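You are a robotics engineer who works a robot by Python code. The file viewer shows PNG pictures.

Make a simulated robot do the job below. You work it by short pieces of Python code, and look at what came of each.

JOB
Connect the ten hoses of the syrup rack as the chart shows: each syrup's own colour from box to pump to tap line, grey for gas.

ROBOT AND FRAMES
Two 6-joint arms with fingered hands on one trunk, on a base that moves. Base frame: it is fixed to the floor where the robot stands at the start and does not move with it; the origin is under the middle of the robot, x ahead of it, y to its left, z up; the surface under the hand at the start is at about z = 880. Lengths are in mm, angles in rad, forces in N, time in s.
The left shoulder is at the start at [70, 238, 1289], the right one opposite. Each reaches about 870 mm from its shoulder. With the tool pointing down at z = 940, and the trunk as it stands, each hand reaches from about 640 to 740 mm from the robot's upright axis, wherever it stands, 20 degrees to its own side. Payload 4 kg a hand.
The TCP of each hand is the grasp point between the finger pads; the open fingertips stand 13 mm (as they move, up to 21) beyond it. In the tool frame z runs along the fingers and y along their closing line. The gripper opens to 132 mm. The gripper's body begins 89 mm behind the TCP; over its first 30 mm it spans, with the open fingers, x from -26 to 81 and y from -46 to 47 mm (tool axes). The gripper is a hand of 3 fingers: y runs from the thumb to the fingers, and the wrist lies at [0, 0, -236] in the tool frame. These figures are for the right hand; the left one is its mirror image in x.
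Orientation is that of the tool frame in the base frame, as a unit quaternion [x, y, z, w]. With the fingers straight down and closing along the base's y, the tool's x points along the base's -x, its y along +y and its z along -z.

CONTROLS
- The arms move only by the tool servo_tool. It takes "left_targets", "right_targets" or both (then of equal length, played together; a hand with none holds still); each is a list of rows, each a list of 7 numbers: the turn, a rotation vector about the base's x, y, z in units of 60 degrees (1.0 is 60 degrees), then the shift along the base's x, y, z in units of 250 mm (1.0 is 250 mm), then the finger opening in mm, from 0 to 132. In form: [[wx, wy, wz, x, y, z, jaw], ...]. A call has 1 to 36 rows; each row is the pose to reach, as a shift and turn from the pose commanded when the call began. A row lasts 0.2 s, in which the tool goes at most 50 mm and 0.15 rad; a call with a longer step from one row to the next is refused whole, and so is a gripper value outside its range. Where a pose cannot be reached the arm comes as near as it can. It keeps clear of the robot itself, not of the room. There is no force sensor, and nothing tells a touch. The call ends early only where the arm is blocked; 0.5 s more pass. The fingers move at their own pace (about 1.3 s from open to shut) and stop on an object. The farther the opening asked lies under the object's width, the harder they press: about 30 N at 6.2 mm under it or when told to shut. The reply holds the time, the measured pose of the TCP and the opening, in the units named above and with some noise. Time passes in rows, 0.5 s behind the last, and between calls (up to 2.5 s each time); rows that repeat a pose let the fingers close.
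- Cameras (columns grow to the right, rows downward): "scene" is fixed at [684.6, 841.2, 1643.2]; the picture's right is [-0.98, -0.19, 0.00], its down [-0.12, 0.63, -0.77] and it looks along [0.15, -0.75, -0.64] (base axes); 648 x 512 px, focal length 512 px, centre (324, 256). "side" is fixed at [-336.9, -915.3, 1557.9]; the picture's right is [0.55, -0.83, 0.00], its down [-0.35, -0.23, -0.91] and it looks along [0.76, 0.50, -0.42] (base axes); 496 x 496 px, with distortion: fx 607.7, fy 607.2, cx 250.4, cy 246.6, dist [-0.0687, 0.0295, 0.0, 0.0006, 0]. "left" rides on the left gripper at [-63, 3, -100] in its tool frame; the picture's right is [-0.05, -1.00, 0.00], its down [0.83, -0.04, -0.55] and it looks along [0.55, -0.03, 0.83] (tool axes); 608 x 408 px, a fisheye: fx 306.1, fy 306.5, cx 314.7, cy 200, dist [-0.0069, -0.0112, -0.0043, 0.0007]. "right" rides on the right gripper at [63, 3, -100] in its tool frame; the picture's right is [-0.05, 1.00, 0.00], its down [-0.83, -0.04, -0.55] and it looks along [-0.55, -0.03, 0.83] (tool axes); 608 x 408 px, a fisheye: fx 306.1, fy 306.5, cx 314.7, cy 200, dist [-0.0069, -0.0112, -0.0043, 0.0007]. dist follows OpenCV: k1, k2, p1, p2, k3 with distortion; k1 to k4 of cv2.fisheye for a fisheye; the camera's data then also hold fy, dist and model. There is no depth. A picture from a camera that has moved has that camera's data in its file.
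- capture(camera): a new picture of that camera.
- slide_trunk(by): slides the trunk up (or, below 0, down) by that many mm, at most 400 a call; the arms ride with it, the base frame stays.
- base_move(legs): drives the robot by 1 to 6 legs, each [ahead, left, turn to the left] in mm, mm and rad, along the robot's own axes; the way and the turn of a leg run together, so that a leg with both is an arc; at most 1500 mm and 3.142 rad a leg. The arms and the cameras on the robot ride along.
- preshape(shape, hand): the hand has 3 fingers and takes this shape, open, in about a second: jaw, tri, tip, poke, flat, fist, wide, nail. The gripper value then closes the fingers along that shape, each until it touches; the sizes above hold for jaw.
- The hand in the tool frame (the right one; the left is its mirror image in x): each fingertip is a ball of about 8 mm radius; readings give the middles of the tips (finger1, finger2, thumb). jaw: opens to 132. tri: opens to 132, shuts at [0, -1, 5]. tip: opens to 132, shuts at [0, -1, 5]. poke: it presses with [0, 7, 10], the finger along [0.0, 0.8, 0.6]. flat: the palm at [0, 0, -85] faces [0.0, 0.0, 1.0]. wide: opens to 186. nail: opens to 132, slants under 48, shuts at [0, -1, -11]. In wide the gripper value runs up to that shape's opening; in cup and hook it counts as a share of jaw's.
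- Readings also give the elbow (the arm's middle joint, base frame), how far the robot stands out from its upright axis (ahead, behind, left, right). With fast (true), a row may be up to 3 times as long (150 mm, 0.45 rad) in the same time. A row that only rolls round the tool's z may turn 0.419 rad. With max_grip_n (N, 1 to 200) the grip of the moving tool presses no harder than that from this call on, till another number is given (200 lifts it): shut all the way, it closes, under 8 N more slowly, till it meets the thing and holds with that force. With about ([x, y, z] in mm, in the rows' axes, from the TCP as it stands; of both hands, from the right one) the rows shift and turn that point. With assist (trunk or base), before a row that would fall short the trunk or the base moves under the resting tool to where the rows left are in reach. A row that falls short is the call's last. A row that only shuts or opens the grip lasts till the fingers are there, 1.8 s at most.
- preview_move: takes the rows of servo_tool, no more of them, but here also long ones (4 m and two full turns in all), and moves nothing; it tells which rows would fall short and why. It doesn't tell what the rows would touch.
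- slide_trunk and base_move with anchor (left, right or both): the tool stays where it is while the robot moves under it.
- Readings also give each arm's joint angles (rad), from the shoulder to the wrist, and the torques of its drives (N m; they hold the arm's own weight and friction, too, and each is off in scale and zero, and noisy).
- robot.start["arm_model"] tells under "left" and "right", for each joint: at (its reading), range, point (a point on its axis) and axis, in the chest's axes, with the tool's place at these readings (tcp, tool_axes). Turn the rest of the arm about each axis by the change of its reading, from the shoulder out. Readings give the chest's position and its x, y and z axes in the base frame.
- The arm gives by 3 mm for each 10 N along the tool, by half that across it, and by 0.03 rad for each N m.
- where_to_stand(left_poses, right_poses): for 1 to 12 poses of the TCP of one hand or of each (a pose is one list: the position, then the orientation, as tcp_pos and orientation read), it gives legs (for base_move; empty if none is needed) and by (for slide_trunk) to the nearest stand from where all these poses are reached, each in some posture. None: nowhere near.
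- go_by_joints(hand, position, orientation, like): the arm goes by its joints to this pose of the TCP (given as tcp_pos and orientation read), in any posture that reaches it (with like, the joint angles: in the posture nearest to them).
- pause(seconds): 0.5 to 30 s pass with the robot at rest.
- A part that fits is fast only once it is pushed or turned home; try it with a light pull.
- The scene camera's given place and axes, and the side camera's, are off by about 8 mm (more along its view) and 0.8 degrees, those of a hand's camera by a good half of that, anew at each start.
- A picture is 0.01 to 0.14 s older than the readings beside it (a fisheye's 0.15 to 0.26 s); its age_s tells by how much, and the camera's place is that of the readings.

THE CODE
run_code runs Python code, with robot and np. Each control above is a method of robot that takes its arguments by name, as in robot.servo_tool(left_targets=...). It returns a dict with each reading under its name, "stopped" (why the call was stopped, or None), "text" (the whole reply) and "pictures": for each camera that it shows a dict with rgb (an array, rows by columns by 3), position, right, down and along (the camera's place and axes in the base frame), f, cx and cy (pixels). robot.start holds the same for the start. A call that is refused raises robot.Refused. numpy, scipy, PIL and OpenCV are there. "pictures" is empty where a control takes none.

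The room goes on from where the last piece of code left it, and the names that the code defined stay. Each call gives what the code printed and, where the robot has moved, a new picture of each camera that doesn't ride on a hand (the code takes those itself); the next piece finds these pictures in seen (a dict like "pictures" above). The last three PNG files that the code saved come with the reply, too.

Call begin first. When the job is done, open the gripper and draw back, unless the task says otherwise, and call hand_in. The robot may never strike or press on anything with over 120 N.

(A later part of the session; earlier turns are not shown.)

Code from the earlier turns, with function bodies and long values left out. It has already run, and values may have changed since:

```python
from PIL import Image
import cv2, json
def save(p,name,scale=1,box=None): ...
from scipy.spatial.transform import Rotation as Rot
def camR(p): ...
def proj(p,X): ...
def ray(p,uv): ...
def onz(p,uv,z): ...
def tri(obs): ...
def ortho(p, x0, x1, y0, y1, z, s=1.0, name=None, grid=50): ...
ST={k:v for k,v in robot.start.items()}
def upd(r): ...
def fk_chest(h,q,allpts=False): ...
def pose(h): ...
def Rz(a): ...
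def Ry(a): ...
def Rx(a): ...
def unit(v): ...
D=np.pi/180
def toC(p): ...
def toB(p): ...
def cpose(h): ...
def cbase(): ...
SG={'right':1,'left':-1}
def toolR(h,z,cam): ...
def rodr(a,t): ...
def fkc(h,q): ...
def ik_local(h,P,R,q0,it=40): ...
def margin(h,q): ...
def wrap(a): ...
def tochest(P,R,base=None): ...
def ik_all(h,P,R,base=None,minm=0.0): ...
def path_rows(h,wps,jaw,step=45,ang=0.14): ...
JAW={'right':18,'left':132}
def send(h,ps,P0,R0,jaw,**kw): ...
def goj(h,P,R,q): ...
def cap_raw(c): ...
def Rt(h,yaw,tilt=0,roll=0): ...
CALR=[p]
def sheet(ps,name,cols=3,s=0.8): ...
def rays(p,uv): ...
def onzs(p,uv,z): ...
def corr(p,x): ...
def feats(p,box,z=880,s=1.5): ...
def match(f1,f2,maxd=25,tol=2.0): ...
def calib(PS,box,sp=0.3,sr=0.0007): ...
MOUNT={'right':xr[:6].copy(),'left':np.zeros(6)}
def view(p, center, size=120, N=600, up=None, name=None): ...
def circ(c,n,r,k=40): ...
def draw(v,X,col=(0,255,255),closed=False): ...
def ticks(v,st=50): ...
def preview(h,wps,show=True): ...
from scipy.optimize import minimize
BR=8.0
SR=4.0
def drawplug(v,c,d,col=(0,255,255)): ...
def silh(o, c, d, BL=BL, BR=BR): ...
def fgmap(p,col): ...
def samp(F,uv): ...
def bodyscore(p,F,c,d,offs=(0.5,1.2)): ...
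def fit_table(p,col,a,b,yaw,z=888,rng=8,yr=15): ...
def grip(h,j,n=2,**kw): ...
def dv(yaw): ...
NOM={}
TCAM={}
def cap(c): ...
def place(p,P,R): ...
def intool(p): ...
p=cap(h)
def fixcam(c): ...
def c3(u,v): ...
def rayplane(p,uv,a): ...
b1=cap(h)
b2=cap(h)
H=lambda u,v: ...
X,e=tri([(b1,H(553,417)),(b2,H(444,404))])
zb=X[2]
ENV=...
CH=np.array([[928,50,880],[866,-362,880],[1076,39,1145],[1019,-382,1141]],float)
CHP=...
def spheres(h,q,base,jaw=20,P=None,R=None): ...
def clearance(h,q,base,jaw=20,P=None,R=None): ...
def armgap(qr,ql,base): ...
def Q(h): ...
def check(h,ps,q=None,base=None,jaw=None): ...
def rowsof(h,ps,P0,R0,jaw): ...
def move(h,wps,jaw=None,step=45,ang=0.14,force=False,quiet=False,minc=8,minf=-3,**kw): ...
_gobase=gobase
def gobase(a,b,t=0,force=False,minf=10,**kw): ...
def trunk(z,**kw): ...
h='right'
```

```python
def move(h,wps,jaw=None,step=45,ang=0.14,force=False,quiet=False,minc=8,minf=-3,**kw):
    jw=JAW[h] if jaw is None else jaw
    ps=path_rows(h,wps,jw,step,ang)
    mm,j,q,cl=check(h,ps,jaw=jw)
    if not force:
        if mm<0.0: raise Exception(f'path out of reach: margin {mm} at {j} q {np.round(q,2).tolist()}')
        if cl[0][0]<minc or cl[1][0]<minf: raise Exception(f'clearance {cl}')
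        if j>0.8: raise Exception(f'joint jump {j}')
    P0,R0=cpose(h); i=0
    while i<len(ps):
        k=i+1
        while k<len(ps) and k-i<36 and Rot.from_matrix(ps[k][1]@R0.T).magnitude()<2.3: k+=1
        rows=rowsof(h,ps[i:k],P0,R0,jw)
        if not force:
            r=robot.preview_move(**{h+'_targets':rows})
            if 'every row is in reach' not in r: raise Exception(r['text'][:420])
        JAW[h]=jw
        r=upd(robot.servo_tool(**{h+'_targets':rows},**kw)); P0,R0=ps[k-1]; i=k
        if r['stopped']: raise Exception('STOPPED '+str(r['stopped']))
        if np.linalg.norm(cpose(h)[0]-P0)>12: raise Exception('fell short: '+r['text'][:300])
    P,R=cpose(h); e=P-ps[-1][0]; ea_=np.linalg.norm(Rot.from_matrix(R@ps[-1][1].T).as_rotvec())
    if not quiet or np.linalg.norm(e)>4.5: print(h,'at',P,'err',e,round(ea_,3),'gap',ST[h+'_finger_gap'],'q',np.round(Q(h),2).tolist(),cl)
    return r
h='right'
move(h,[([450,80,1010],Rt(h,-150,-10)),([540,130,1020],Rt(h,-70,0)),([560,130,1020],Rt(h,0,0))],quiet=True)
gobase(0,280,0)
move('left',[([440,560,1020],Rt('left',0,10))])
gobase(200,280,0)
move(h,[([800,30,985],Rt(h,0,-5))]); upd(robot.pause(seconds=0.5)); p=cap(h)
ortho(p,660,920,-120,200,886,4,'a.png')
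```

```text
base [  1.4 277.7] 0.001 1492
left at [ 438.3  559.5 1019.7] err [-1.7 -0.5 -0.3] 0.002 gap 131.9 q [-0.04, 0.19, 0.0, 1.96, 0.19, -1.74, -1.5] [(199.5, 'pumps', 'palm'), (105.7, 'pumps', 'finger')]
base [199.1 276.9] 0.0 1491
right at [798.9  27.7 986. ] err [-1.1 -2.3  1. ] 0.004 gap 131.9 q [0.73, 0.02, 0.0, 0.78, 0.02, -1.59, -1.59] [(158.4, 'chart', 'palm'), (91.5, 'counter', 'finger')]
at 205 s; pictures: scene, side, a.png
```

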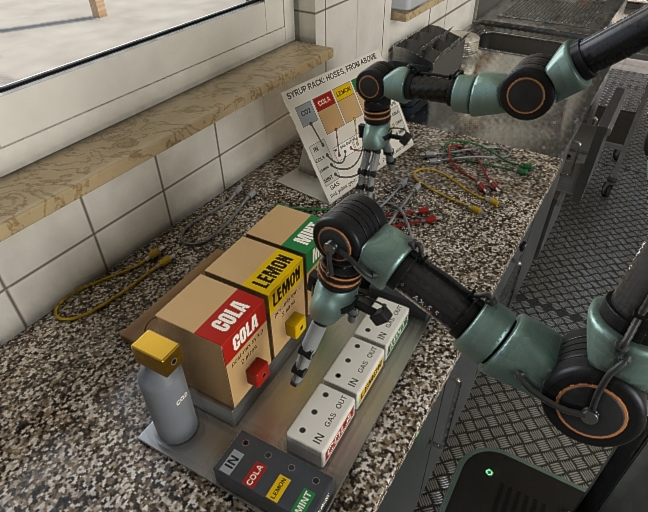

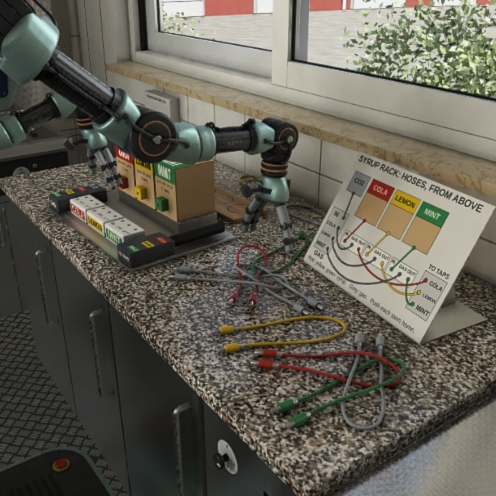

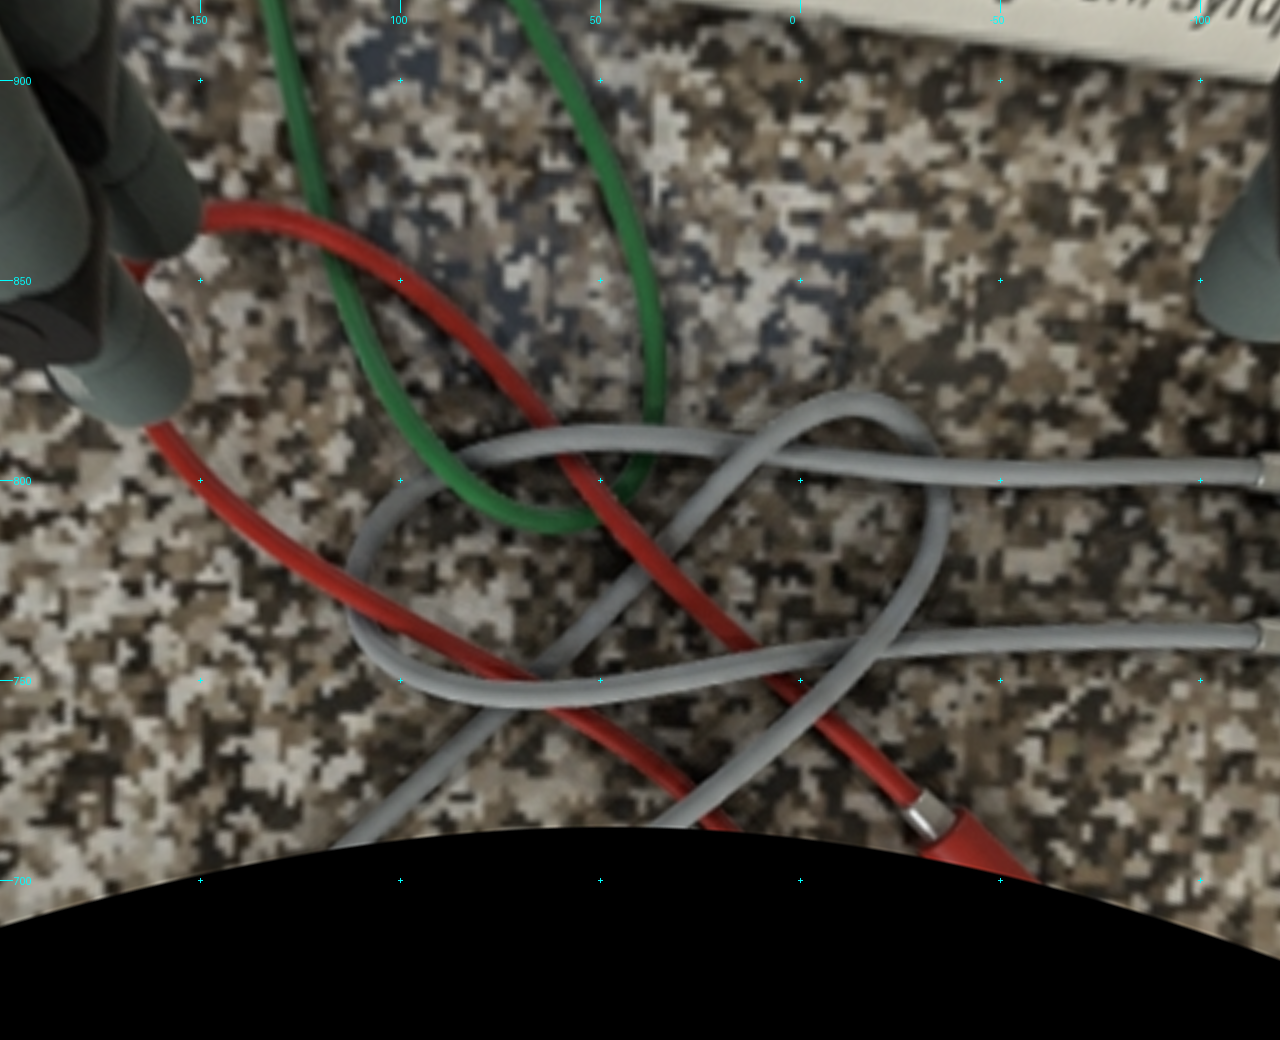

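```python
EST={}
def est_reset(h,var=0.64): EST[h]=[cpose(h)[0].copy(),var,False]
def est_meas(h,P,var=0.64):
    e=EST[h]
    if np.linalg.norm(P-e[0])>5: e[0]=P.copy(); e[1]=var; return
    k=e[1]/(e[1]+var); e[0]=e[0]+k*(P-e[0]); e[1]*=1-k
for hh in('left','right'): est_reset(hh)
def epose(h): return EST[h][0].copy(),cpose(h)[1]
def path_rows(h,wps,jaw,step=45,ang=0.14):
    ps=[]; Pa,Ra=epose(h)
    for P,R in wps:
        P=Pa if P is None else np.asarray(P,float); R=Ra if R is None else R
        rv=Rot.from_matrix(R@Ra.T).as_rotvec(); n=max(1,int(np.ceil(max(np.linalg.norm(P-Pa)/step,np.linalg.norm(rv)/ang))))
        for i in range(1,n+1): ps.append((Pa+(P-Pa)*i/n,Rot.from_rotvec(rv*i/n).as_matrix()@Ra))
        Pa,Ra=P,R
    return ps
def other(h): return 'left' if h=='right' else 'right'
def move(h,wps,jaw=None,step=45,ang=0.14,force=False,quiet=True,minc=8,minf=-3,**kw):
    jw=JAW[h] if jaw is None else jaw
    ps=path_rows(h,wps,jw,step,ang)
    mm,j,q,cl=check(h,ps,jaw=jw)
    if not force:
        if mm<0.0: raise Exception(f'path out of reach: margin {mm} at {j}/{len(ps)} q {np.round(q,2).tolist()}')
        if cl[0][0]<minc or cl[1][0]<minf: raise Exception(f'clearance {cl}')
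        if j>0.8: raise Exception(f'joint jump {j}')
    P0,R0=epose(h); i=0
    while i<len(ps):
        k=i+1
        while k<len(ps) and k-i<36 and Rot.from_matrix(ps[k][1]@R0.T).magnitude()<2.3: k+=1
        rows=rowsof(h,ps[i:k],P0,R0,jw)
        if not force:
            r=robot.preview_move(**{h+'_targets':rows})
            if 'every row is in reach' not in r: raise Exception(r['text'][:420])
        JAW[h]=jw
        r=upd(robot.servo_tool(**{h+'_targets':rows},**kw))
        dl=np.linalg.norm(ps[k-1][0]-P0); da=Rot.from_matrix(ps[k-1][1]@R0.T).magnitude()
        P0,R0=ps[k-1]; i=k
        EST[h]=[P0.copy(),EST[h][1]+0.02+(0.004*dl)**2+(0.7*da)**2,False]; est_meas(h,cpose(h)[0])
        if r['stopped']: est_reset(h); raise Exception('STOPPED '+str(r['stopped']))
        if np.linalg.norm(cpose(h)[0]-P0)>12: raise Exception('fell short: '+r['text'][:300])
    P,R=cpose(h); e=P-ps[-1][0]; ea_=np.linalg.norm(Rot.from_matrix(R@ps[-1][1].T).as_rotvec())
    if not quiet or np.linalg.norm(e)>4.5: print(h,'at',P,'err',e,round(ea_,3),'gap',ST[h+'_finger_gap'],'q',np.round(Q(h),2).tolist(),cl)
    return r
def rel(h,d,n=1,rv=(0,0,0),jaw=None,hold=0,**kw):
    if jaw is not None: JAW[h]=jaw
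    d=np.asarray(d,float); rv=np.asarray(rv,float)
    rows=[[float(x) for x in list(toB(rv*min(i/n,1))/(np.pi/3))+list(toB(d*min(i/n,1))/250)+[JAW[h]]] for i in range(1,n+1+hold)]
    r=upd(robot.servo_tool(**{h+'_targets':rows},**kw)); EST[h][0]=EST[h][0]+d; EST[h][1]+=0.02; EST[h][2]=True
    if r['stopped']: print('STOPPED',r['stopped'])
    return r
_gobase2=gobase; _trunk=trunk; _goj=goj
def gobase(*a,**k):
    r=_gobase2(*a,**k); upd(robot.pause(seconds=0.5)); est_reset('left'); est_reset('right'); return r
def trunk(*a,**k):
    r=_trunk(*a,**k); upd(robot.pause(seconds=0.5)); est_reset('left'); est_reset('right'); return r
def goj(h,*a,**k):
    r=_goj(h,*a,**k); est_reset(h); return r
def cap(c,wait=True):
    if wait and c in TCAM: upd(robot.pause(seconds=0.5))
    p=cap_raw(c)
    if c not in TCAM: return p
    R=camR(p).T@NOM[c][1].T; P1=p['position']-R@np.array([63.*SG[c],3,-100])
    if not EST[c][2]: est_meas(c,P1); EST[c][2]=True
    R=Rot.from_matrix([R,p['tcp'][1]]).mean().as_matrix()
    return place(dict(p,tips=np.array(ST[c+'_fingertips']),meas=(P1+p['tcp'][0])/2),EST[c][0].copy(),R)
BL=12.0; SL=17.5
def silh(o,c,d):
    w=o-c; wp=w-d*(w@d); L=np.linalg.norm(wp); e1=wp/L; e2=np.cross(d,e1); a0=np.arccos(min(BR/L,0.99)); pts=[];nr=[];tag=[]
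    for sg in(1,-1):
        n=np.cos(a0)*e1+sg*np.sin(a0)*e2
        for s in np.linspace(-BL+1.5,BL-1.5,10): pts.append(c+s*d+BR*n); nr.append(n); tag.append(0)
    for sg in(1,-1):
        facing=(w@d)*sg>BL
        angs=np.r_[np.linspace(0.7,1.3,5),-np.linspace(0.7,1.3,5)] if facing else np.r_[np.linspace(0.3,1.3,5),-np.linspace(0.3,1.3,5)]
        for a in angs:
            n=np.cos(a)*e1*(-1 if facing else 1)+np.sin(a)*e2; X=c+sg*BL*d+BR*n; t=np.cross(d,n); m=unit(np.cross(t,X-o))
            if m@(sg*d)<0: m=-m
            pts.append(X); nr.append(m); tag.append(sg)
    return np.array(pts),np.array(nr),np.array(tag)
def drawplug(v,c,d,col=(0,255,255)):
    d=unit(d); o=np.asarray(v['position'],float); X,N,tag=silh(o,c,d)
    for u in proj(v,X): cv2.circle(v['rgb'],tuple(np.round(u*16).astype(int)),14,col,-1,cv2.LINE_AA,4)
    T=c+(BL+SL-SR)*d
    for u in proj(v,circ(T,T-o,SR,17)): cv2.circle(v['rgb'],tuple(np.round(u*16).astype(int)),14,(255,0,255),-1,cv2.LINE_AA,4)
TILT=6; OFF=8.5; ZG={'right':893.6,'left':892.6}
PL={}; HELD={}
def gpose(h,c,yaw,z,tilt=None):
    R=Rt(h,yaw,TILT if tilt is None else tilt); G=c-OFF*dv(yaw)-4.5*R[:,2]; G[2]=z; return G,R
def hover(h,col,a,b,yaw,via=[],z=945,jaw=28,rng=9,yr=15,zp=888):
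    G,R=gpose(h,np.array([a,b,zp]),yaw,z); move(h,via+[(G,R)],jaw=jaw)
    p=cap(h); c,yaw,v=fit_table(p,col,a,b,yaw,z=zp,rng=rng,yr=yr); PL[h]=(c,yaw,col); return v
h='right'
move(h,[([700,100,1000],Rt(h,0,0))])
gobase(120,400,0)
v=hover(h,'e',632,140,130,via=[([660,140,990],Rt(h,-90)),([650,140,990],Rt(h,180))]); sheet([v],'a.png',1,1.3)
```

```text
base [120.  406.4] 0.005 1491
plug [629.8 138.8 888. ] yaw 133.1 score 0.51
at 216 s; pictures: scene, side, a.png
```

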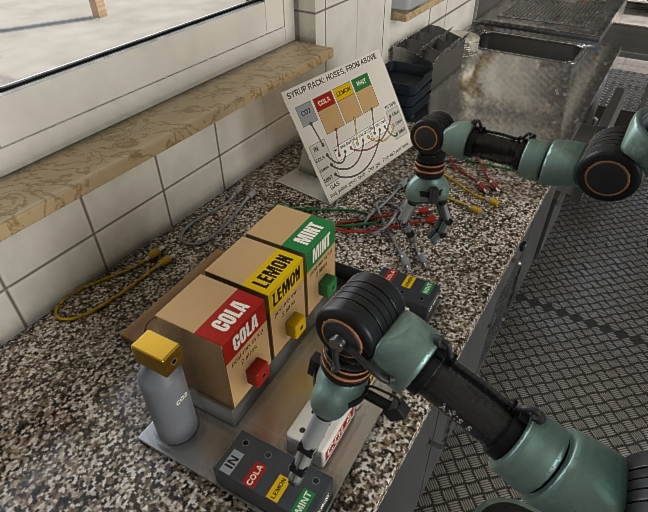

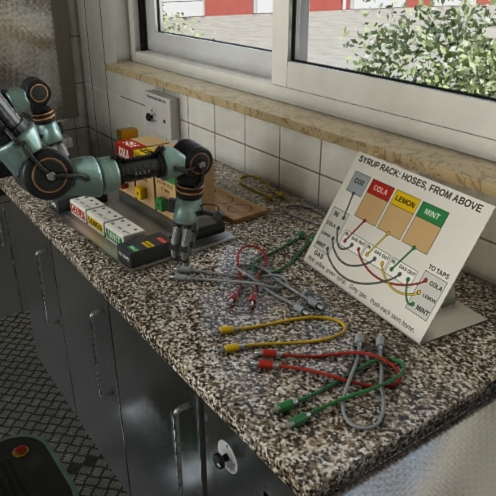

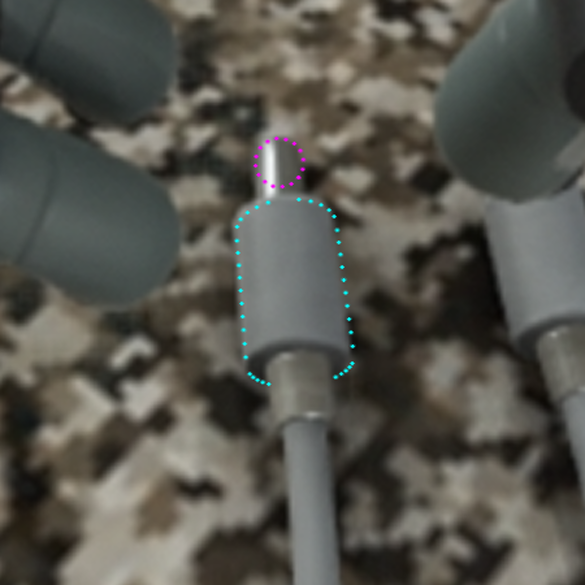

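```python
def colimg(p):
    im=np.asarray(p['rgb']).astype(np.float32); l=im.mean(2)
    return [np.log(l+25)*60,(im[...,0]-im[...,1])/(l+25)*160,((im[...,0]+im[...,1])/2-im[...,2])/(l+25)*160]
def sampc(C,uv): return np.stack([samp(c,uv) for c in C],1)
def edgescore(p,C,c,d,k=0.5,mask=None):
    X,N,tag=silh(np.asarray(p['position'],float),c,d)
    a,b,i2=[sampc(C,proj(p,X+s*N)) for s in(k,-k,-k-0.9)]
    e=np.linalg.norm(a-b,axis=1); e2=np.linalg.norm(i2-b,axis=1); s=e/(e+25)-0.35*e2/(e2+25)
    if mask is not None: s=s[mask]
    return s.mean()
def nm(f,x,st):
    x=np.array(x,float)
    s=minimize(f,x,method='Nelder-Mead',options=dict(initial_simplex=x+np.vstack([np.zeros(len(x)),np.diag(st)]),xatol=0.03,fatol=1e-4)); return s.x,-s.fun
def fit_table(p,col,a,b,yaw,z=888,rng=8,yr=15):
    F=fgmap(p,col); C=colimg(p)
    def f(x,offs=(0.5,1.2)): return -bodyscore(p,F,np.array([x[0],x[1],z]),dv(x[2]),offs)
    G=[(a+i,b+j,yaw+k) for i in np.arange(-rng,rng+1,3) for j in np.arange(-rng,rng+1,3) for k in np.arange(-yr,yr+1,10)]
    x=min(G,key=lambda x:f(x,(1.5,3.5)))
    x,s=nm(lambda x:f(x,(1,2.5)),x,[1.5,1.5,5])
    x,s=nm(lambda x:0.35*f(x)-edgescore(p,C,np.array([x[0],x[1],z]),dv(x[2]),0.6),x,[.7,.7,2])
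    c=np.array([x[0],x[1],z]); v=view(p,c+4*dv(x[2]),70,350); drawplug(v,c,dv(x[2])); print('plug',c,'yaw',round(x[2],1),'score',round(s,2))
    return c,x[2],v
def fit_hand(h,p=None,rng=1.5):
    p=cap(h) if p is None else p; t=intool(p); C=colimg(p); c0,d0,col=HELD[h]; F=fgmap(p,col)
    up=unit(np.cross(d0,[0,1,0])); sd=np.cross(up,d0)
    def mk(x): return c0+x[0]*d0+x[1]*sd, unit(d0+np.tan(x[2]*D)*sd)
    def f(x):
        c,d=mk(x); return -edgescore(t,C,c,d,0.45)-(0.3*bodyscore(t,F,c,d,(0.5,1.0)) if col!='e' else 0)+0.002*x[0]**2+0.0002*x[2]**2
    G=[(i,j,k) for i in np.arange(-rng,rng+.1,0.75) for j in np.arange(-rng,rng+.1,0.5) for k in(-4,-2,0,2,4)]
    x,s=nm(f,min(G,key=f),[.4,.4,1.5]); c,d=mk(x); HELD[h]=(c,d,col)
    v=view(t,c+4*d,50,500,up=d); drawplug(v,c,d); ticks(v)
    print(h,'held c',c,'d',np.round(d,3).tolist(),'shift',x,'score',round(s,2),'tips',ST[h+'_fingertips']); return v
def grasp(h,force=25,lift=20,dz=0):
    c,yaw,col=PL[h]; vs=[]
    G,R=gpose(h,c,yaw,912+dz); move(h,[(G,R)],step=20)
    p=cap(h); c,yaw,v=fit_table(p,col,c[0],c[1],yaw,z=c[2],rng=3,yr=0); vs.append(v)
    G,R=gpose(h,c,yaw,ZG[h]+dz); move(h,[(G,R)],step=7)
    p=cap(h); c,yaw,v=fit_table(p,col,c[0],c[1],yaw,z=c[2],rng=0,yr=0); vs.append(v)
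    P,R=p['tcp']; HELD[h]=(R.T@(c-P),R.T@dv(yaw),col); print('tcp',P,'meas',p['meas'],'c_t',HELD[h][0])
    grip(h,0,max_grip_n=force)
    if lift: rel(h,[0,0,lift],3)
    v=fit_hand(h,rng=2.25)
    return np.hstack([np.vstack([cv2.resize(x['rgb'],(250,250),interpolation=cv2.INTER_AREA) for x in vs]),v['rgb']])
Image.fromarray(grasp('right')).save('a.png')
```

```text
plug [629.3 138.5 888. ] yaw 133.0 score 0.59
plug [630.2 137.7 888. ] yaw 133.7 score 0.59
tcp [635.6 132.3 894.4] meas [636.1 133.  895.6] c_t [-7.   0.2  7.1]
right gap 10.6 [[12.5, 10.1, 5.2], [-11.9, 16.6, 6.1], [-0.5, -16.6, 3.9]]
right held c [-7.5  0.9  7.2] d [-0.993, 0.068, 0.097] shift [0.5 0.7 3.3] score 0.19 tips [[12.5, 10.1, 5.2], [-11.2, 13.6, 5.3], [0.3, -12.7, 3.4]]
at 222 s; pictures: scene, side, a.png
```

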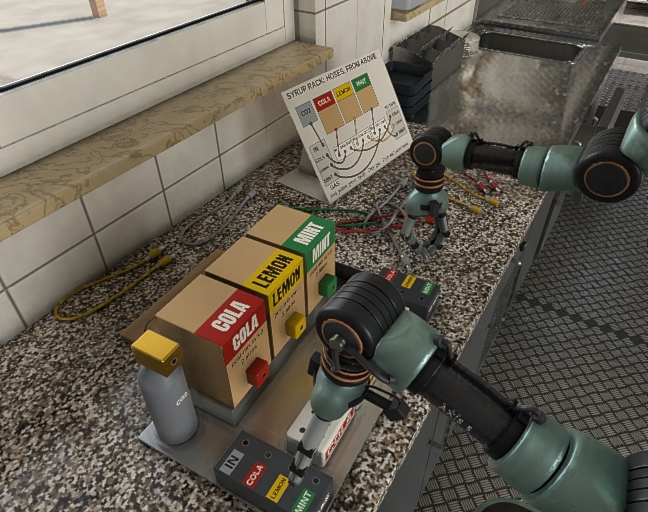

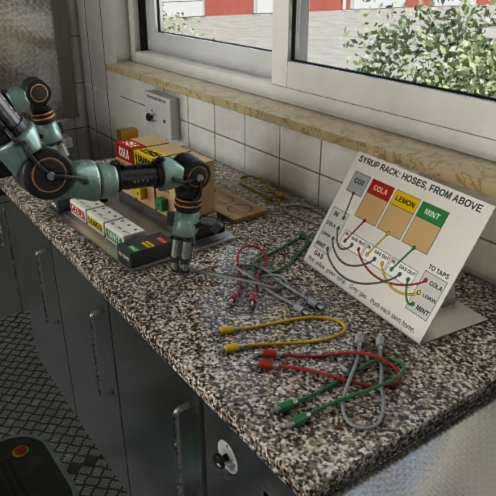

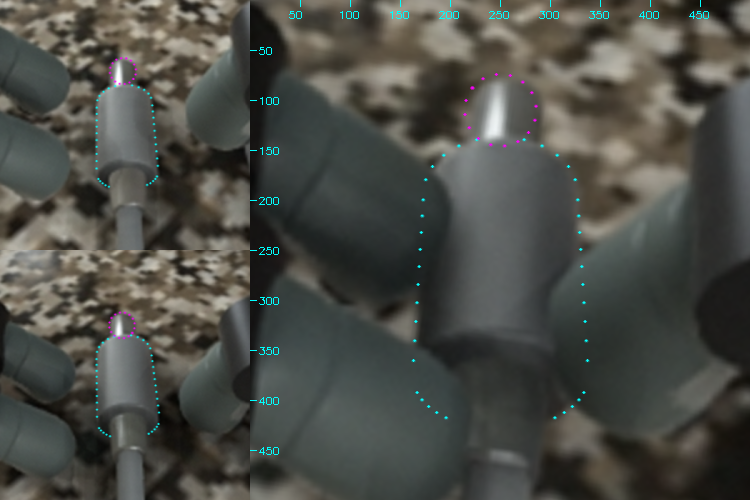

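```python
def fixed(c):
    p=cap_raw(c); return p
def look(center,size=500,N=520,name='b.png',cams=('side','scene')):
    vs=[view(fixed(c) if c in('side','scene') else cap(c),np.array(center,float),size,N,up=[0,0,1]) for c in cams]
    sheet(vs,name,len(vs),1)
h='right'
move(h,[([680,90,1030],Rt(h,160,0)),([690,80,1130],Rt(h,180,-35))],step=20,ang=0.08,quiet=False)
look([740,40,980],520)
```

```text
right at [ 687.7   78.9 1130.7] err [-2.3 -1.1  0.7] 0.003 gap 11.0 q [0.14, 0.38, 0.0, 1.95, 0.34, -1.45, 1.71] [(128.8, 'counter', 'cam'), (37.4, 'counter', 'finger')]
at 227 s; pictures: scene, side, b.png
```

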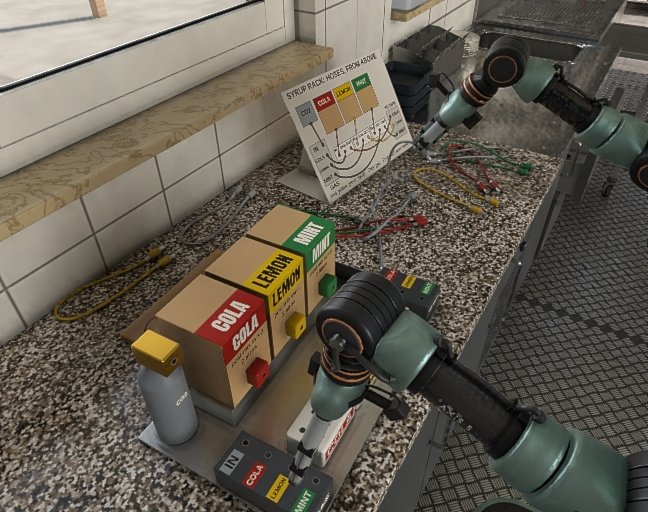

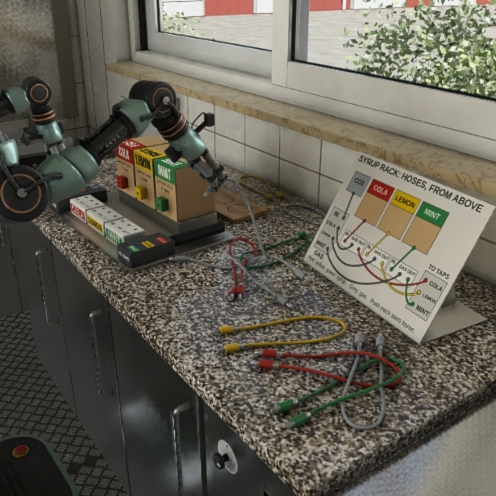

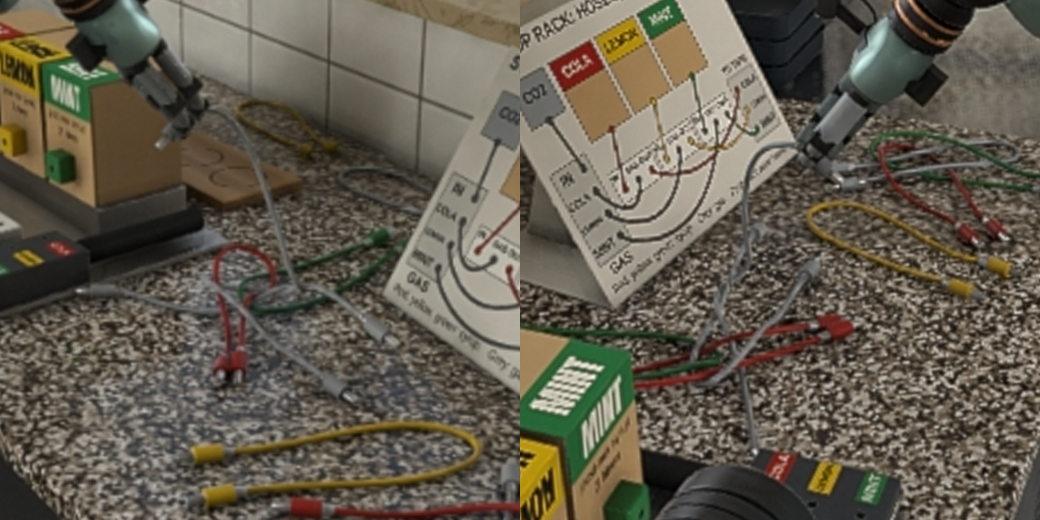

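```python
move(h,[([710,70,1250],Rt(h,180,-45))],step=15,ang=0.08,quiet=False)
upd(robot.pause(seconds=1)); look([740,40,1040],560)
```

```text
right at [ 710.6   71.1 1249.7] err [ 0.6  1.1 -0.3] 0.007 gap 0.2 q [0.27, 0.52, 0.0, 2.09, 0.45, -1.52, 1.83] [(284.5, 'boxes', 'palm'), (236.4, 'boxes', 'finger')]
at 231 s; pictures: scene, side, b.png
```

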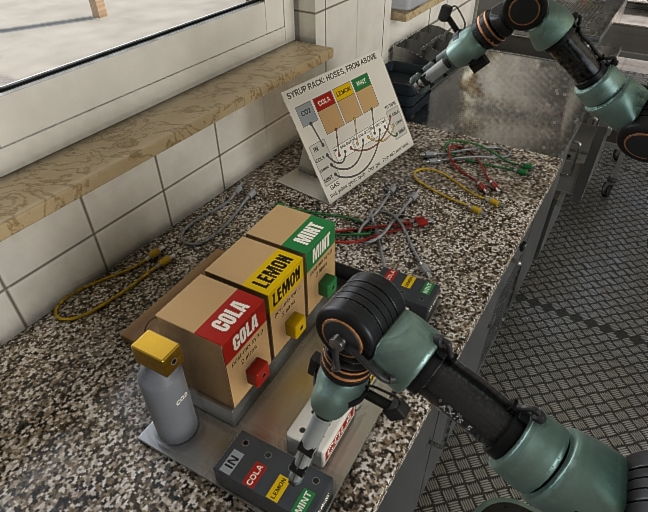

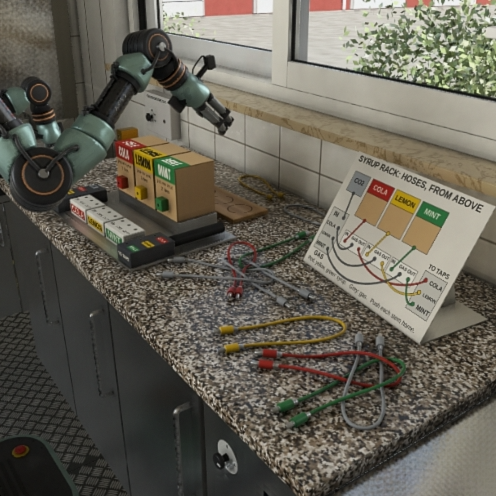

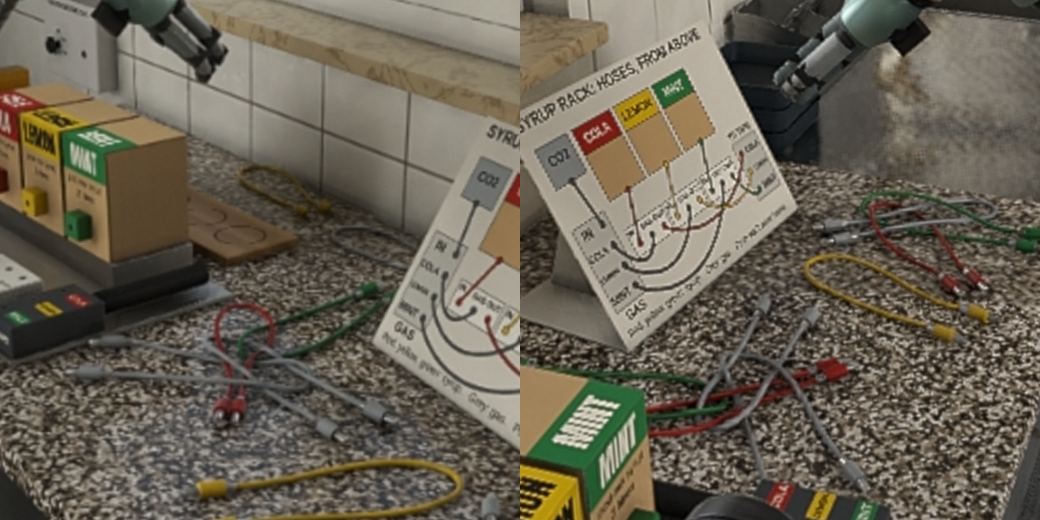

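```python
h='right'
move(h,[([640,60,1050],Rt(h,180,-10))],jaw=60)
gobase(60,170,0)
TILT=0; ZG['right']=892.5
v=hover(h,'y',590,-113,158,rng=12); 
c,yaw,col=PL[h]
G,R=gpose(h,c,yaw,905); move(h,[(G,R)],step=20)
# touch test: step down and watch the plug's picture and the readings
for i in range(9):
    rel(h,[0,0,-1.8]); p=cap(h); t=place(p,np.array([G[0],G[1],0.]),R)
    if i==0: F0=None
    cc,yy,v=fit_table(place(p,np.r_[G[:2],900.],R),'y',c[0],c[1],yaw,rng=3,yr=0)
    print(round(EST[h][0][2],1),'meas',p['meas'][2].round(1),'along',((cc-c)@dv(yaw)).round(2),ST['right_fingertips'],np.round(ST['right_joint torques'],1).tolist())
rel(h,[0,0,15],2)
```

```text
base [ 58.5 159.6] 0.007 1491
plug [ 588.5 -111.7  888. ] yaw 159.2 score 0.77
plug [ 590.  -113.3  888. ] yaw 158.1 score 0.77
902.6 meas 902.1 along -1.95 [[11.4, 22.3, 5.7], [-13.0, 22.0, 5.4], [-0.4, -21.9, 3.4]] [13.1, 0.8, -0.8, 4.6, -0.0, 0.0, -0.1]
plug [ 587.6 -113.   888. ] yaw 157.8 score 0.79
900.8 meas 899.7 along 0.34 [[11.4, 22.3, 5.7], [-13.0, 22.0, 5.4], [-0.4, -21.9, 3.4]] [12.8, 0.9, -0.8, 4.6, -0.0, 0.0, -0.1]
plug [ 586.1 -111.9  888. ] yaw 159.4 score 0.81
899.0 meas 898.4 along 2.18 [[11.4, 22.3, 5.7], [-13.0, 22.0, 5.4], [-0.4, -21.9, 3.4]] [12.8, 1.4, -0.8, 4.7, -0.0, 0.0, -0.1]
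plug [ 584.8 -111.7  888. ] yaw 158.3 score 0.8
897.2 meas 896.6 along 3.48 [[11.4, 22.3, 5.7], [-13.0, 22.0, 5.4], [-0.4, -21.9, 3.4]] [13.0, 0.8, -0.8, 4.6, -0.0, 0.0, -0.1]
plug [ 582.5 -111.   888. ] yaw 158.2 score 0.77
895.4 meas 894.9 along 5.85 [[11.4, 22.3, 5.7], [-13.0, 22.0, 5.4], [-0.4, -21.9, 3.4]] [12.8, 0.5, -0.7, 4.4, 0.0, -0.0, -0.1]
plug [ 582.2 -110.6  888. ] yaw 159.1 score 0.76
893.6 meas 894.6 along 6.3 [[11.4, 22.3, 5.7], [-13.0, 22.0, 5.4], [-0.6, -23.0, 4.2]] [12.1, 0.9, -0.8, 3.6, 0.0, 0.4, -0.1]
plug [ 582. -111.  888.] yaw 159.1 score 0.77
891.8 meas 894.5 along 6.32 [[11.4, 22.3, 5.7], [-13.0, 22.0, 5.4], [-0.3, -22.9, 4.0]] [11.6, 0.7, -0.8, 2.9, -0.2, 0.5, -0.1]
plug [ 582.2 -110.5  888. ] yaw 158.9 score 0.76
890.0 meas 894.7 along 6.34 [[12.5, 21.7, 4.6], [-13.0, 22.0, 5.4], [-0.3, -22.9, 4.0]] [9.7, 0.0, -0.8, 1.7, 0.4, 0.6, -0.1]
plug [ 581.9 -111.2  888. ] yaw 158.3 score 0.76
888.2 meas 894.6 along 6.3 [[12.5, 21.7, 4.6], [-13.0, 22.0, 5.4], [0.0, -22.6, 3.6]] [9.1, -0.3, -0.8, 1.5, 0.1, 1.2, -0.1]
at 247 s; pictures: scene, side
```

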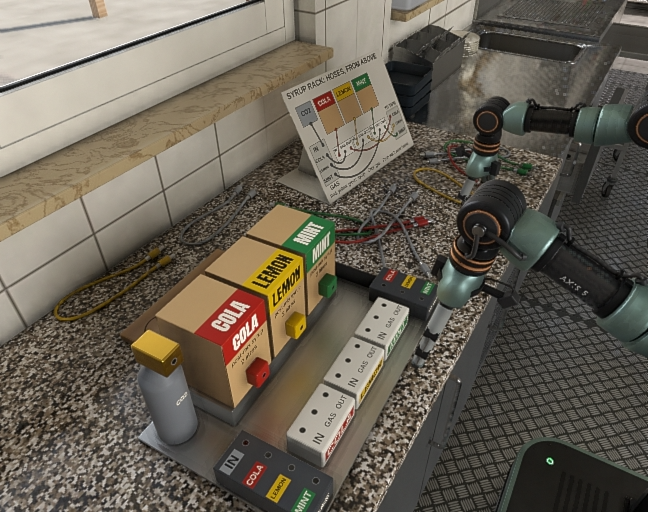

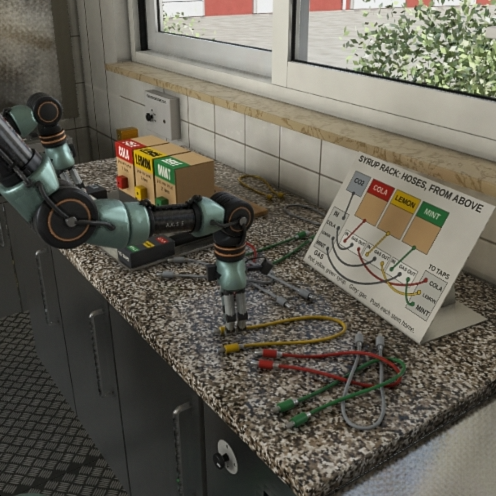

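```python
rel(h,[0,0,30],2)
upd(robot.preshape(shape='nail',hand=h)); est_reset(h)
grip(h,28,n=3)
p=cap(h); c,yaw,v=fit_table(p,'y',c[0],c[1],yaw,rng=3,yr=0)
G,R=gpose(h,c,yaw,892); move(h,[(G,R)],step=15,minf=-30)
for i in range(9):
    rel(h,[0,0,-2]); p=cap(h)
    dev=p['meas'][2]-EST[h][0][2]
    print(round(EST[h][0][2],1),'meas',p['meas'][2].round(1),ST['right_fingertips'],np.round(ST['right_joint torques'],1).tolist())
    if dev>1.8: break
vs=[view(intool(p),[-7,0,-10],80,450,up=[-1,0,0])]
grip(h,0,max_grip_n=5); p=cap(h); vs.append(view(intool(p),[-7,0,-10],80,450,up=[-1,0,0]))
rel(h,[0,0,24],3); p=cap(h); vs.append(view(intool(p),[-7,0,-10],80,450,up=[-1,0,0])); print(ST['right_fingertips'])
sheet(vs,'a.png',3,1)
```

```text
right gap 28.5 [[12.2, 21.6, -10.7], [-12.1, 22.2, -11.7], [0.2, -22.4, -11.9]]
plug [ 587.2 -112.6  888. ] yaw 159.4 score 0.78
890.1 meas 890.5 [[12.2, 21.6, -10.7], [-12.1, 22.2, -11.7], [0.0, -24.6, -12.2]] [13.2, 1.6, -0.7, 4.7, -0.0, 0.0, -0.1]
888.1 meas 888.2 [[12.2, 21.6, -10.7], [-12.1, 22.2, -11.7], [0.0, -24.6, -12.2]] [12.7, 1.2, -0.8, 4.5, -0.0, 0.0, -0.1]
886.1 meas 885.3 [[12.2, 21.6, -10.7], [-12.1, 22.2, -11.7], [0.0, -24.6, -12.2]] [12.9, 1.1, -0.8, 4.5, -0.0, 0.0, -0.1]
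884.1 meas 883.7 [[12.2, 21.6, -10.7], [-12.1, 22.2, -11.7], [0.0, -24.6, -12.2]] [12.7, 0.7, -0.7, 4.7, -0.1, 0.0, -0.1]
882.1 meas 881.7 [[12.2, 21.6, -10.7], [-12.1, 22.2, -11.7], [0.0, -24.6, -12.2]] [13.0, 1.4, -0.8, 4.5, -0.0, 0.0, -0.1]
880.1 meas 879.0 [[12.2, 21.6, -10.7], [-12.1, 22.2, -11.7], [0.0, -24.6, -12.2]] [13.0, 1.0, -0.8, 4.5, -0.0, 0.0, -0.1]
878.1 meas 877.3 [[12.2, 21.6, -10.7], [-12.1, 22.2, -11.7], [0.0, -24.6, -12.2]] [13.0, 1.0, -0.7, 4.6, -0.0, 0.0, -0.1]
876.1 meas 876.8 [[12.2, 21.6, -10.7], [-12.1, 22.2, -11.7], [-0.3, -23.6, -11.6]] [11.8, 1.1, -0.7, 3.8, -0.2, 0.1, -0.1]
874.1 meas 877.5 [[12.2, 21.6, -10.7], [-12.1, 22.2, -11.7], [-0.3, -23.6, -11.6]] [11.8, 0.8, -0.8, 3.3, -0.1, 0.5, -0.1]
right gap 12.5 [[11.7, 11.9, -11.5], [-11.8, 12.6, -11.1], [-0.3, -15.5, -11.7]]
[[12.0, 10.1, -11.2], [-11.8, 12.6, -11.1], [-0.3, -15.5, -11.7]]
at 266 s; pictures: scene, side, a.png
```

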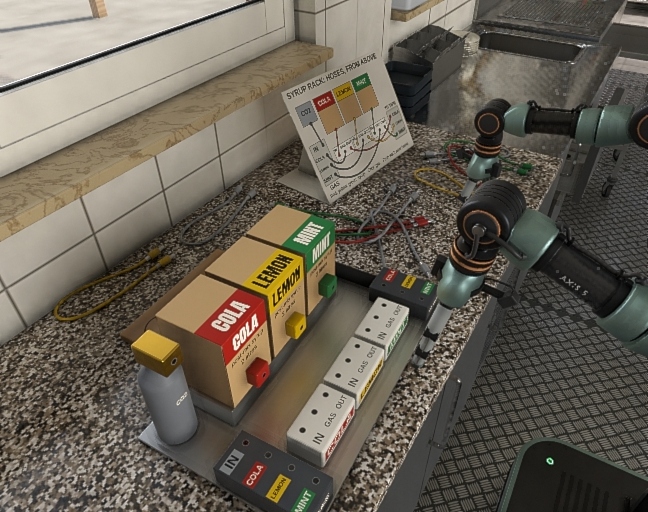

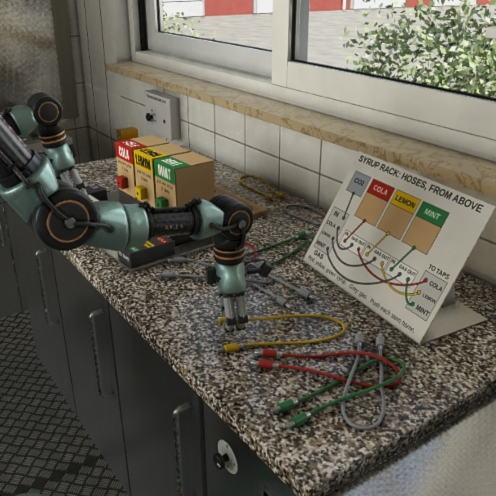

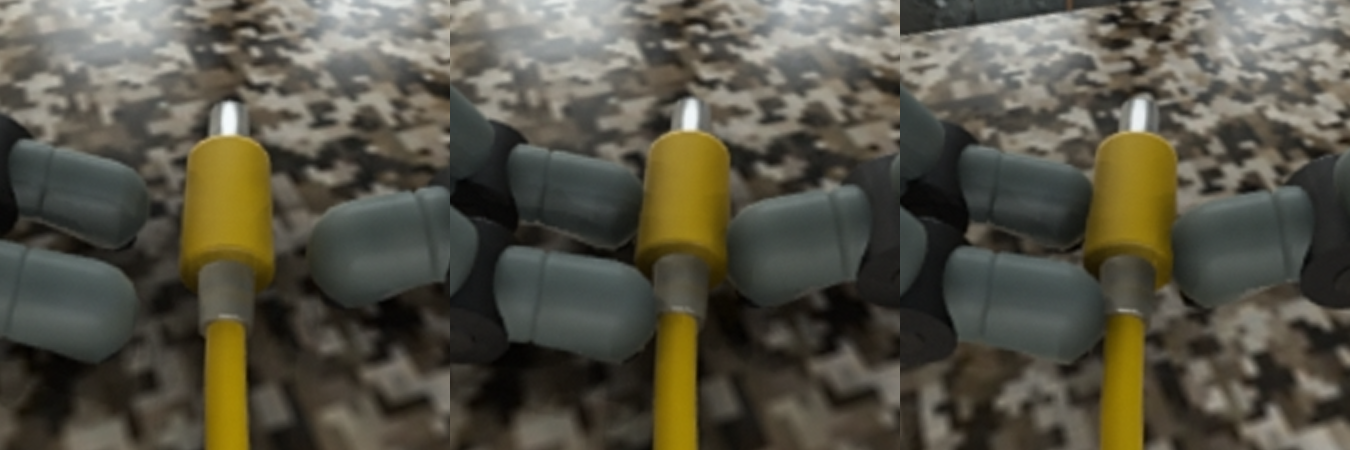

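```python
HELD[h]=(np.array([-8.5,0,-10.8]),np.array([-1.,0,0]),'y')
vs=[fit_hand(h,rng=3)]
grip(h,0,max_grip_n=15); vs.append(fit_hand(h))
move(h,[(EST[h][0]+[0,0,70],None)],step=15,minf=-30)
vs.append(fit_hand(h))
upd(robot.pause(seconds=20)); vs.append(fit_hand(h))
grip(h,0,max_grip_n=28); vs.append(fit_hand(h))
upd(robot.pause(seconds=20)); vs.append(fit_hand(h))
sheet(vs,'a.png',3,0.8)
```

```text
right held c [ -9.8  -1.3 -10.8] d [-0.998, -0.066, 0.0] shift [ 1.3 -1.3 -3.8] score 0.66 tips [[12.0, 10.1, -11.2], [-11.8, 12.6, -11.1], [-0.3, -15.5, -11.7]]
right gap 9.2 [[11.7, 9.4, -10.6], [-11.8, 12.4, -11.2], [-0.1, -14.9, -11.8]]
right held c [-10.2  -1.6 -10.8] d [-1.0, -0.027, 0.0] shift [ 0.4 -0.3  2.2] score 0.57 tips [[11.7, 9.4, -10.6], [-11.8, 12.4, -11.2], [-0.1, -14.9, -11.8]]
right held c [-10.2  -1.6 -10.8] d [-1.0, -0.028, 0.0] shift [ 0.  -0.  -0.1] score 0.58 tips [[11.7, 9.4, -10.6], [-11.8, 12.4, -11.2], [-0.1, -14.9, -11.8]]
right held c [-10.2  -1.6 -10.8] d [-1.0, -0.021, 0.0] shift [0.  0.  0.4] score 0.58 tips [[11.7, 9.4, -10.6], [-11.8, 12.4, -11.2], [-0.1, -14.9, -11.8]]
right gap 7.6 [[11.7, 9.4, -10.6], [-11.8, 12.4, -11.2], [-0.2, -13.6, -11.8]]
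right held c [-11.9  -1.1 -10.8] d [-0.999, -0.047, 0.0] shift [ 1.6  0.5 -1.5] score 0.52 tips [[11.7, 9.4, -10.6], [-11.8, 12.4, -11.2], [-0.2, -13.6, -11.8]]
right held c [-12.   -1.1 -10.8] d [-0.999, -0.046, 0.0] shift [0.2 0.  0. ] score 0.54 tips [[11.7, 9.4, -10.6], [-11.8, 12.4, -11.2], [-0.2, -13.6, -11.8]]
at 319 s; pictures: scene, side, a.png
```

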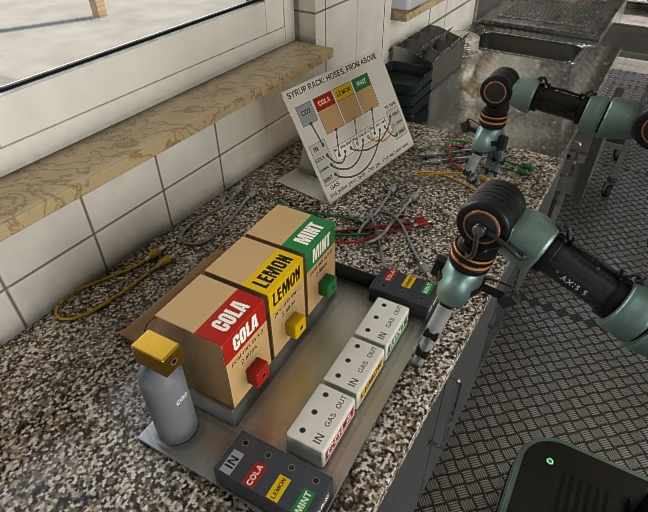

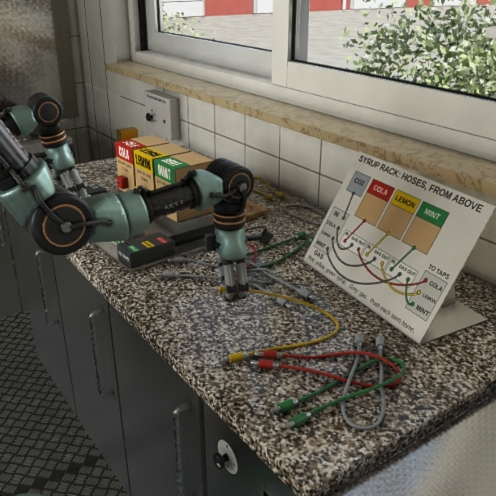

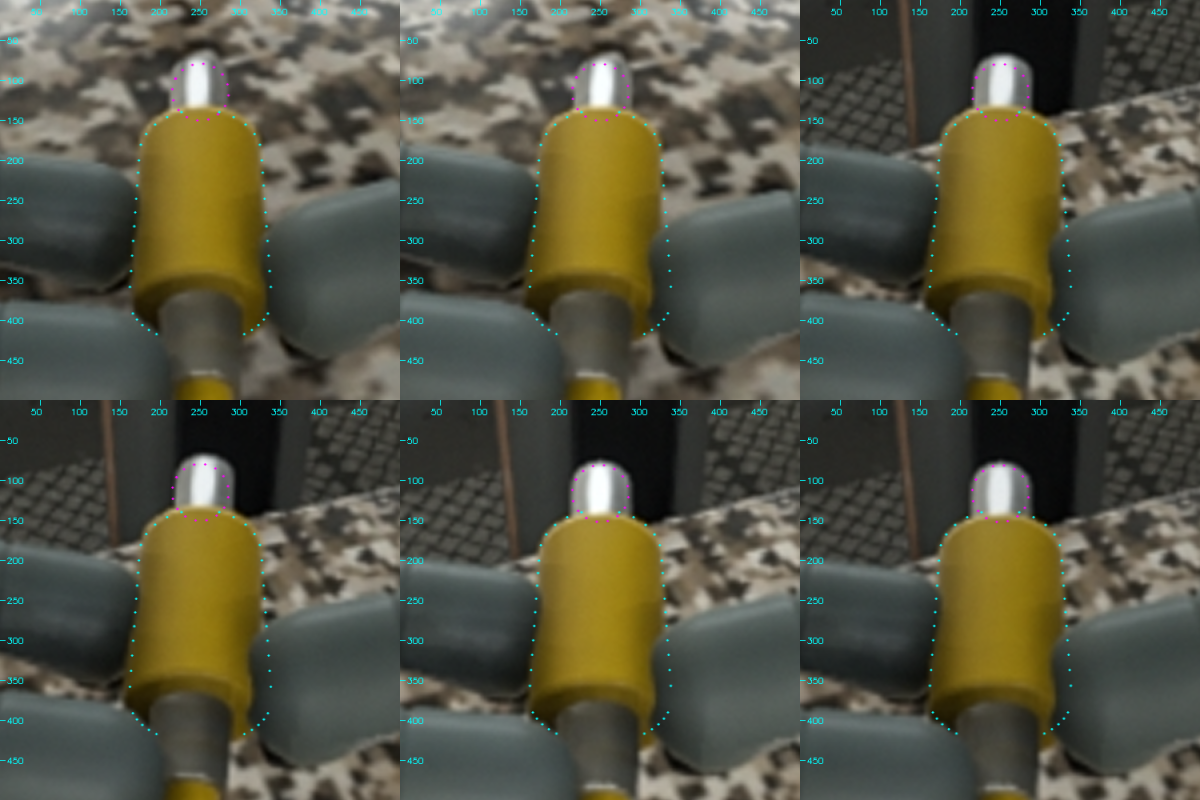

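```python
pin=cap(h); t=intool(pin); c,d,_=HELD[h]
up=np.array([0,0,-1.]); C=colimg(pin)
# colour profile along the top line of the body and of the stem
for rad,rng_ in((8,np.arange(-18,18,0.5)),(4,np.arange(20,34,0.5)),(0,np.arange(26,40,0.5))):
    X=c+np.outer(rng_,d)+rad*up; v=sampc(C,proj(t,X)); g=np.linalg.norm(np.diff(v,axis=0),axis=1)
    print(rad,[(float(rng_[i]+0.25),int(g[i])) for i in range(len(g)) if g[i]>7])
for s in(-6,0,6,10):
    ys=np.arange(-11,11,0.4); X=c+s*d+np.outer(ys,[0,1,0]); v=sampc(C,proj(t,X)); g=np.linalg.norm(np.diff(v,axis=0),axis=1)
    print('s',s,[(round(float(ys[i]+0.2),1),int(g[i])) for i in range(len(g)) if g[i]>12])
pp=corr(CALR[2],MOUNT['right']); pp2=corr(CALR[4],MOUNT['right']); vs=[]
BL=12.5; SL=18
for q in(pp,pp2):
    cc,yy,v=fit_table(q,'y',590,-110,158,rng=3,yr=0); v=view(q,cc+5*dv(yy),60,600); drawplug(v,cc,dv(yy)); vs.append(v)
sheet(vs,'a.png',2,1)
```

```text
8 [(-17.75, 18), (-16.75, 10), (-16.25, 10), (-15.75, 8), (9.75, 17), (10.25, 30), (10.75, 33), (11.25, 24), (11.75, 11)]
4 [(26.25, 7), (26.75, 12), (27.25, 24), (27.75, 29), (28.25, 28), (28.75, 7)]
0 [(31.75, 8), (32.25, 12), (32.75, 23), (33.25, 27), (33.75, 29)]
s -6 [(-6.8, 13), (-6.4, 33), (-6.0, 46), (-5.6, 37), (-5.2, 18), (7.2, 14), (7.6, 24), (8.0, 28), (8.4, 30), (8.8, 20)]
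s 0 [(-9.6, 16), (-8.4, 16), (-8.0, 24), (-7.6, 33), (-7.2, 28), (-6.8, 14), (6.8, 14), (7.2, 23), (7.6, 33), (8.0, 28), (8.4, 13)]
s 6 [(-8.4, 17), (-8.0, 24), (-7.6, 27), (-7.2, 22), (-6.8, 13), (6.8, 14), (7.2, 21), (7.6, 23), (8.0, 23), (8.4, 14)]
s 10 [(-10.4, 13), (-8.4, 17), (-8.0, 30), (-7.6, 34), (-7.2, 23), (7.2, 16), (7.6, 19), (8.0, 17), (8.4, 12)]
plug [ 590.5 -109.5  888. ] yaw 157.7 score 0.68
plug [ 591.3 -111.8  888. ] yaw 159.8 score 0.8
at 319 s; pictures: scene, side, a.png
```

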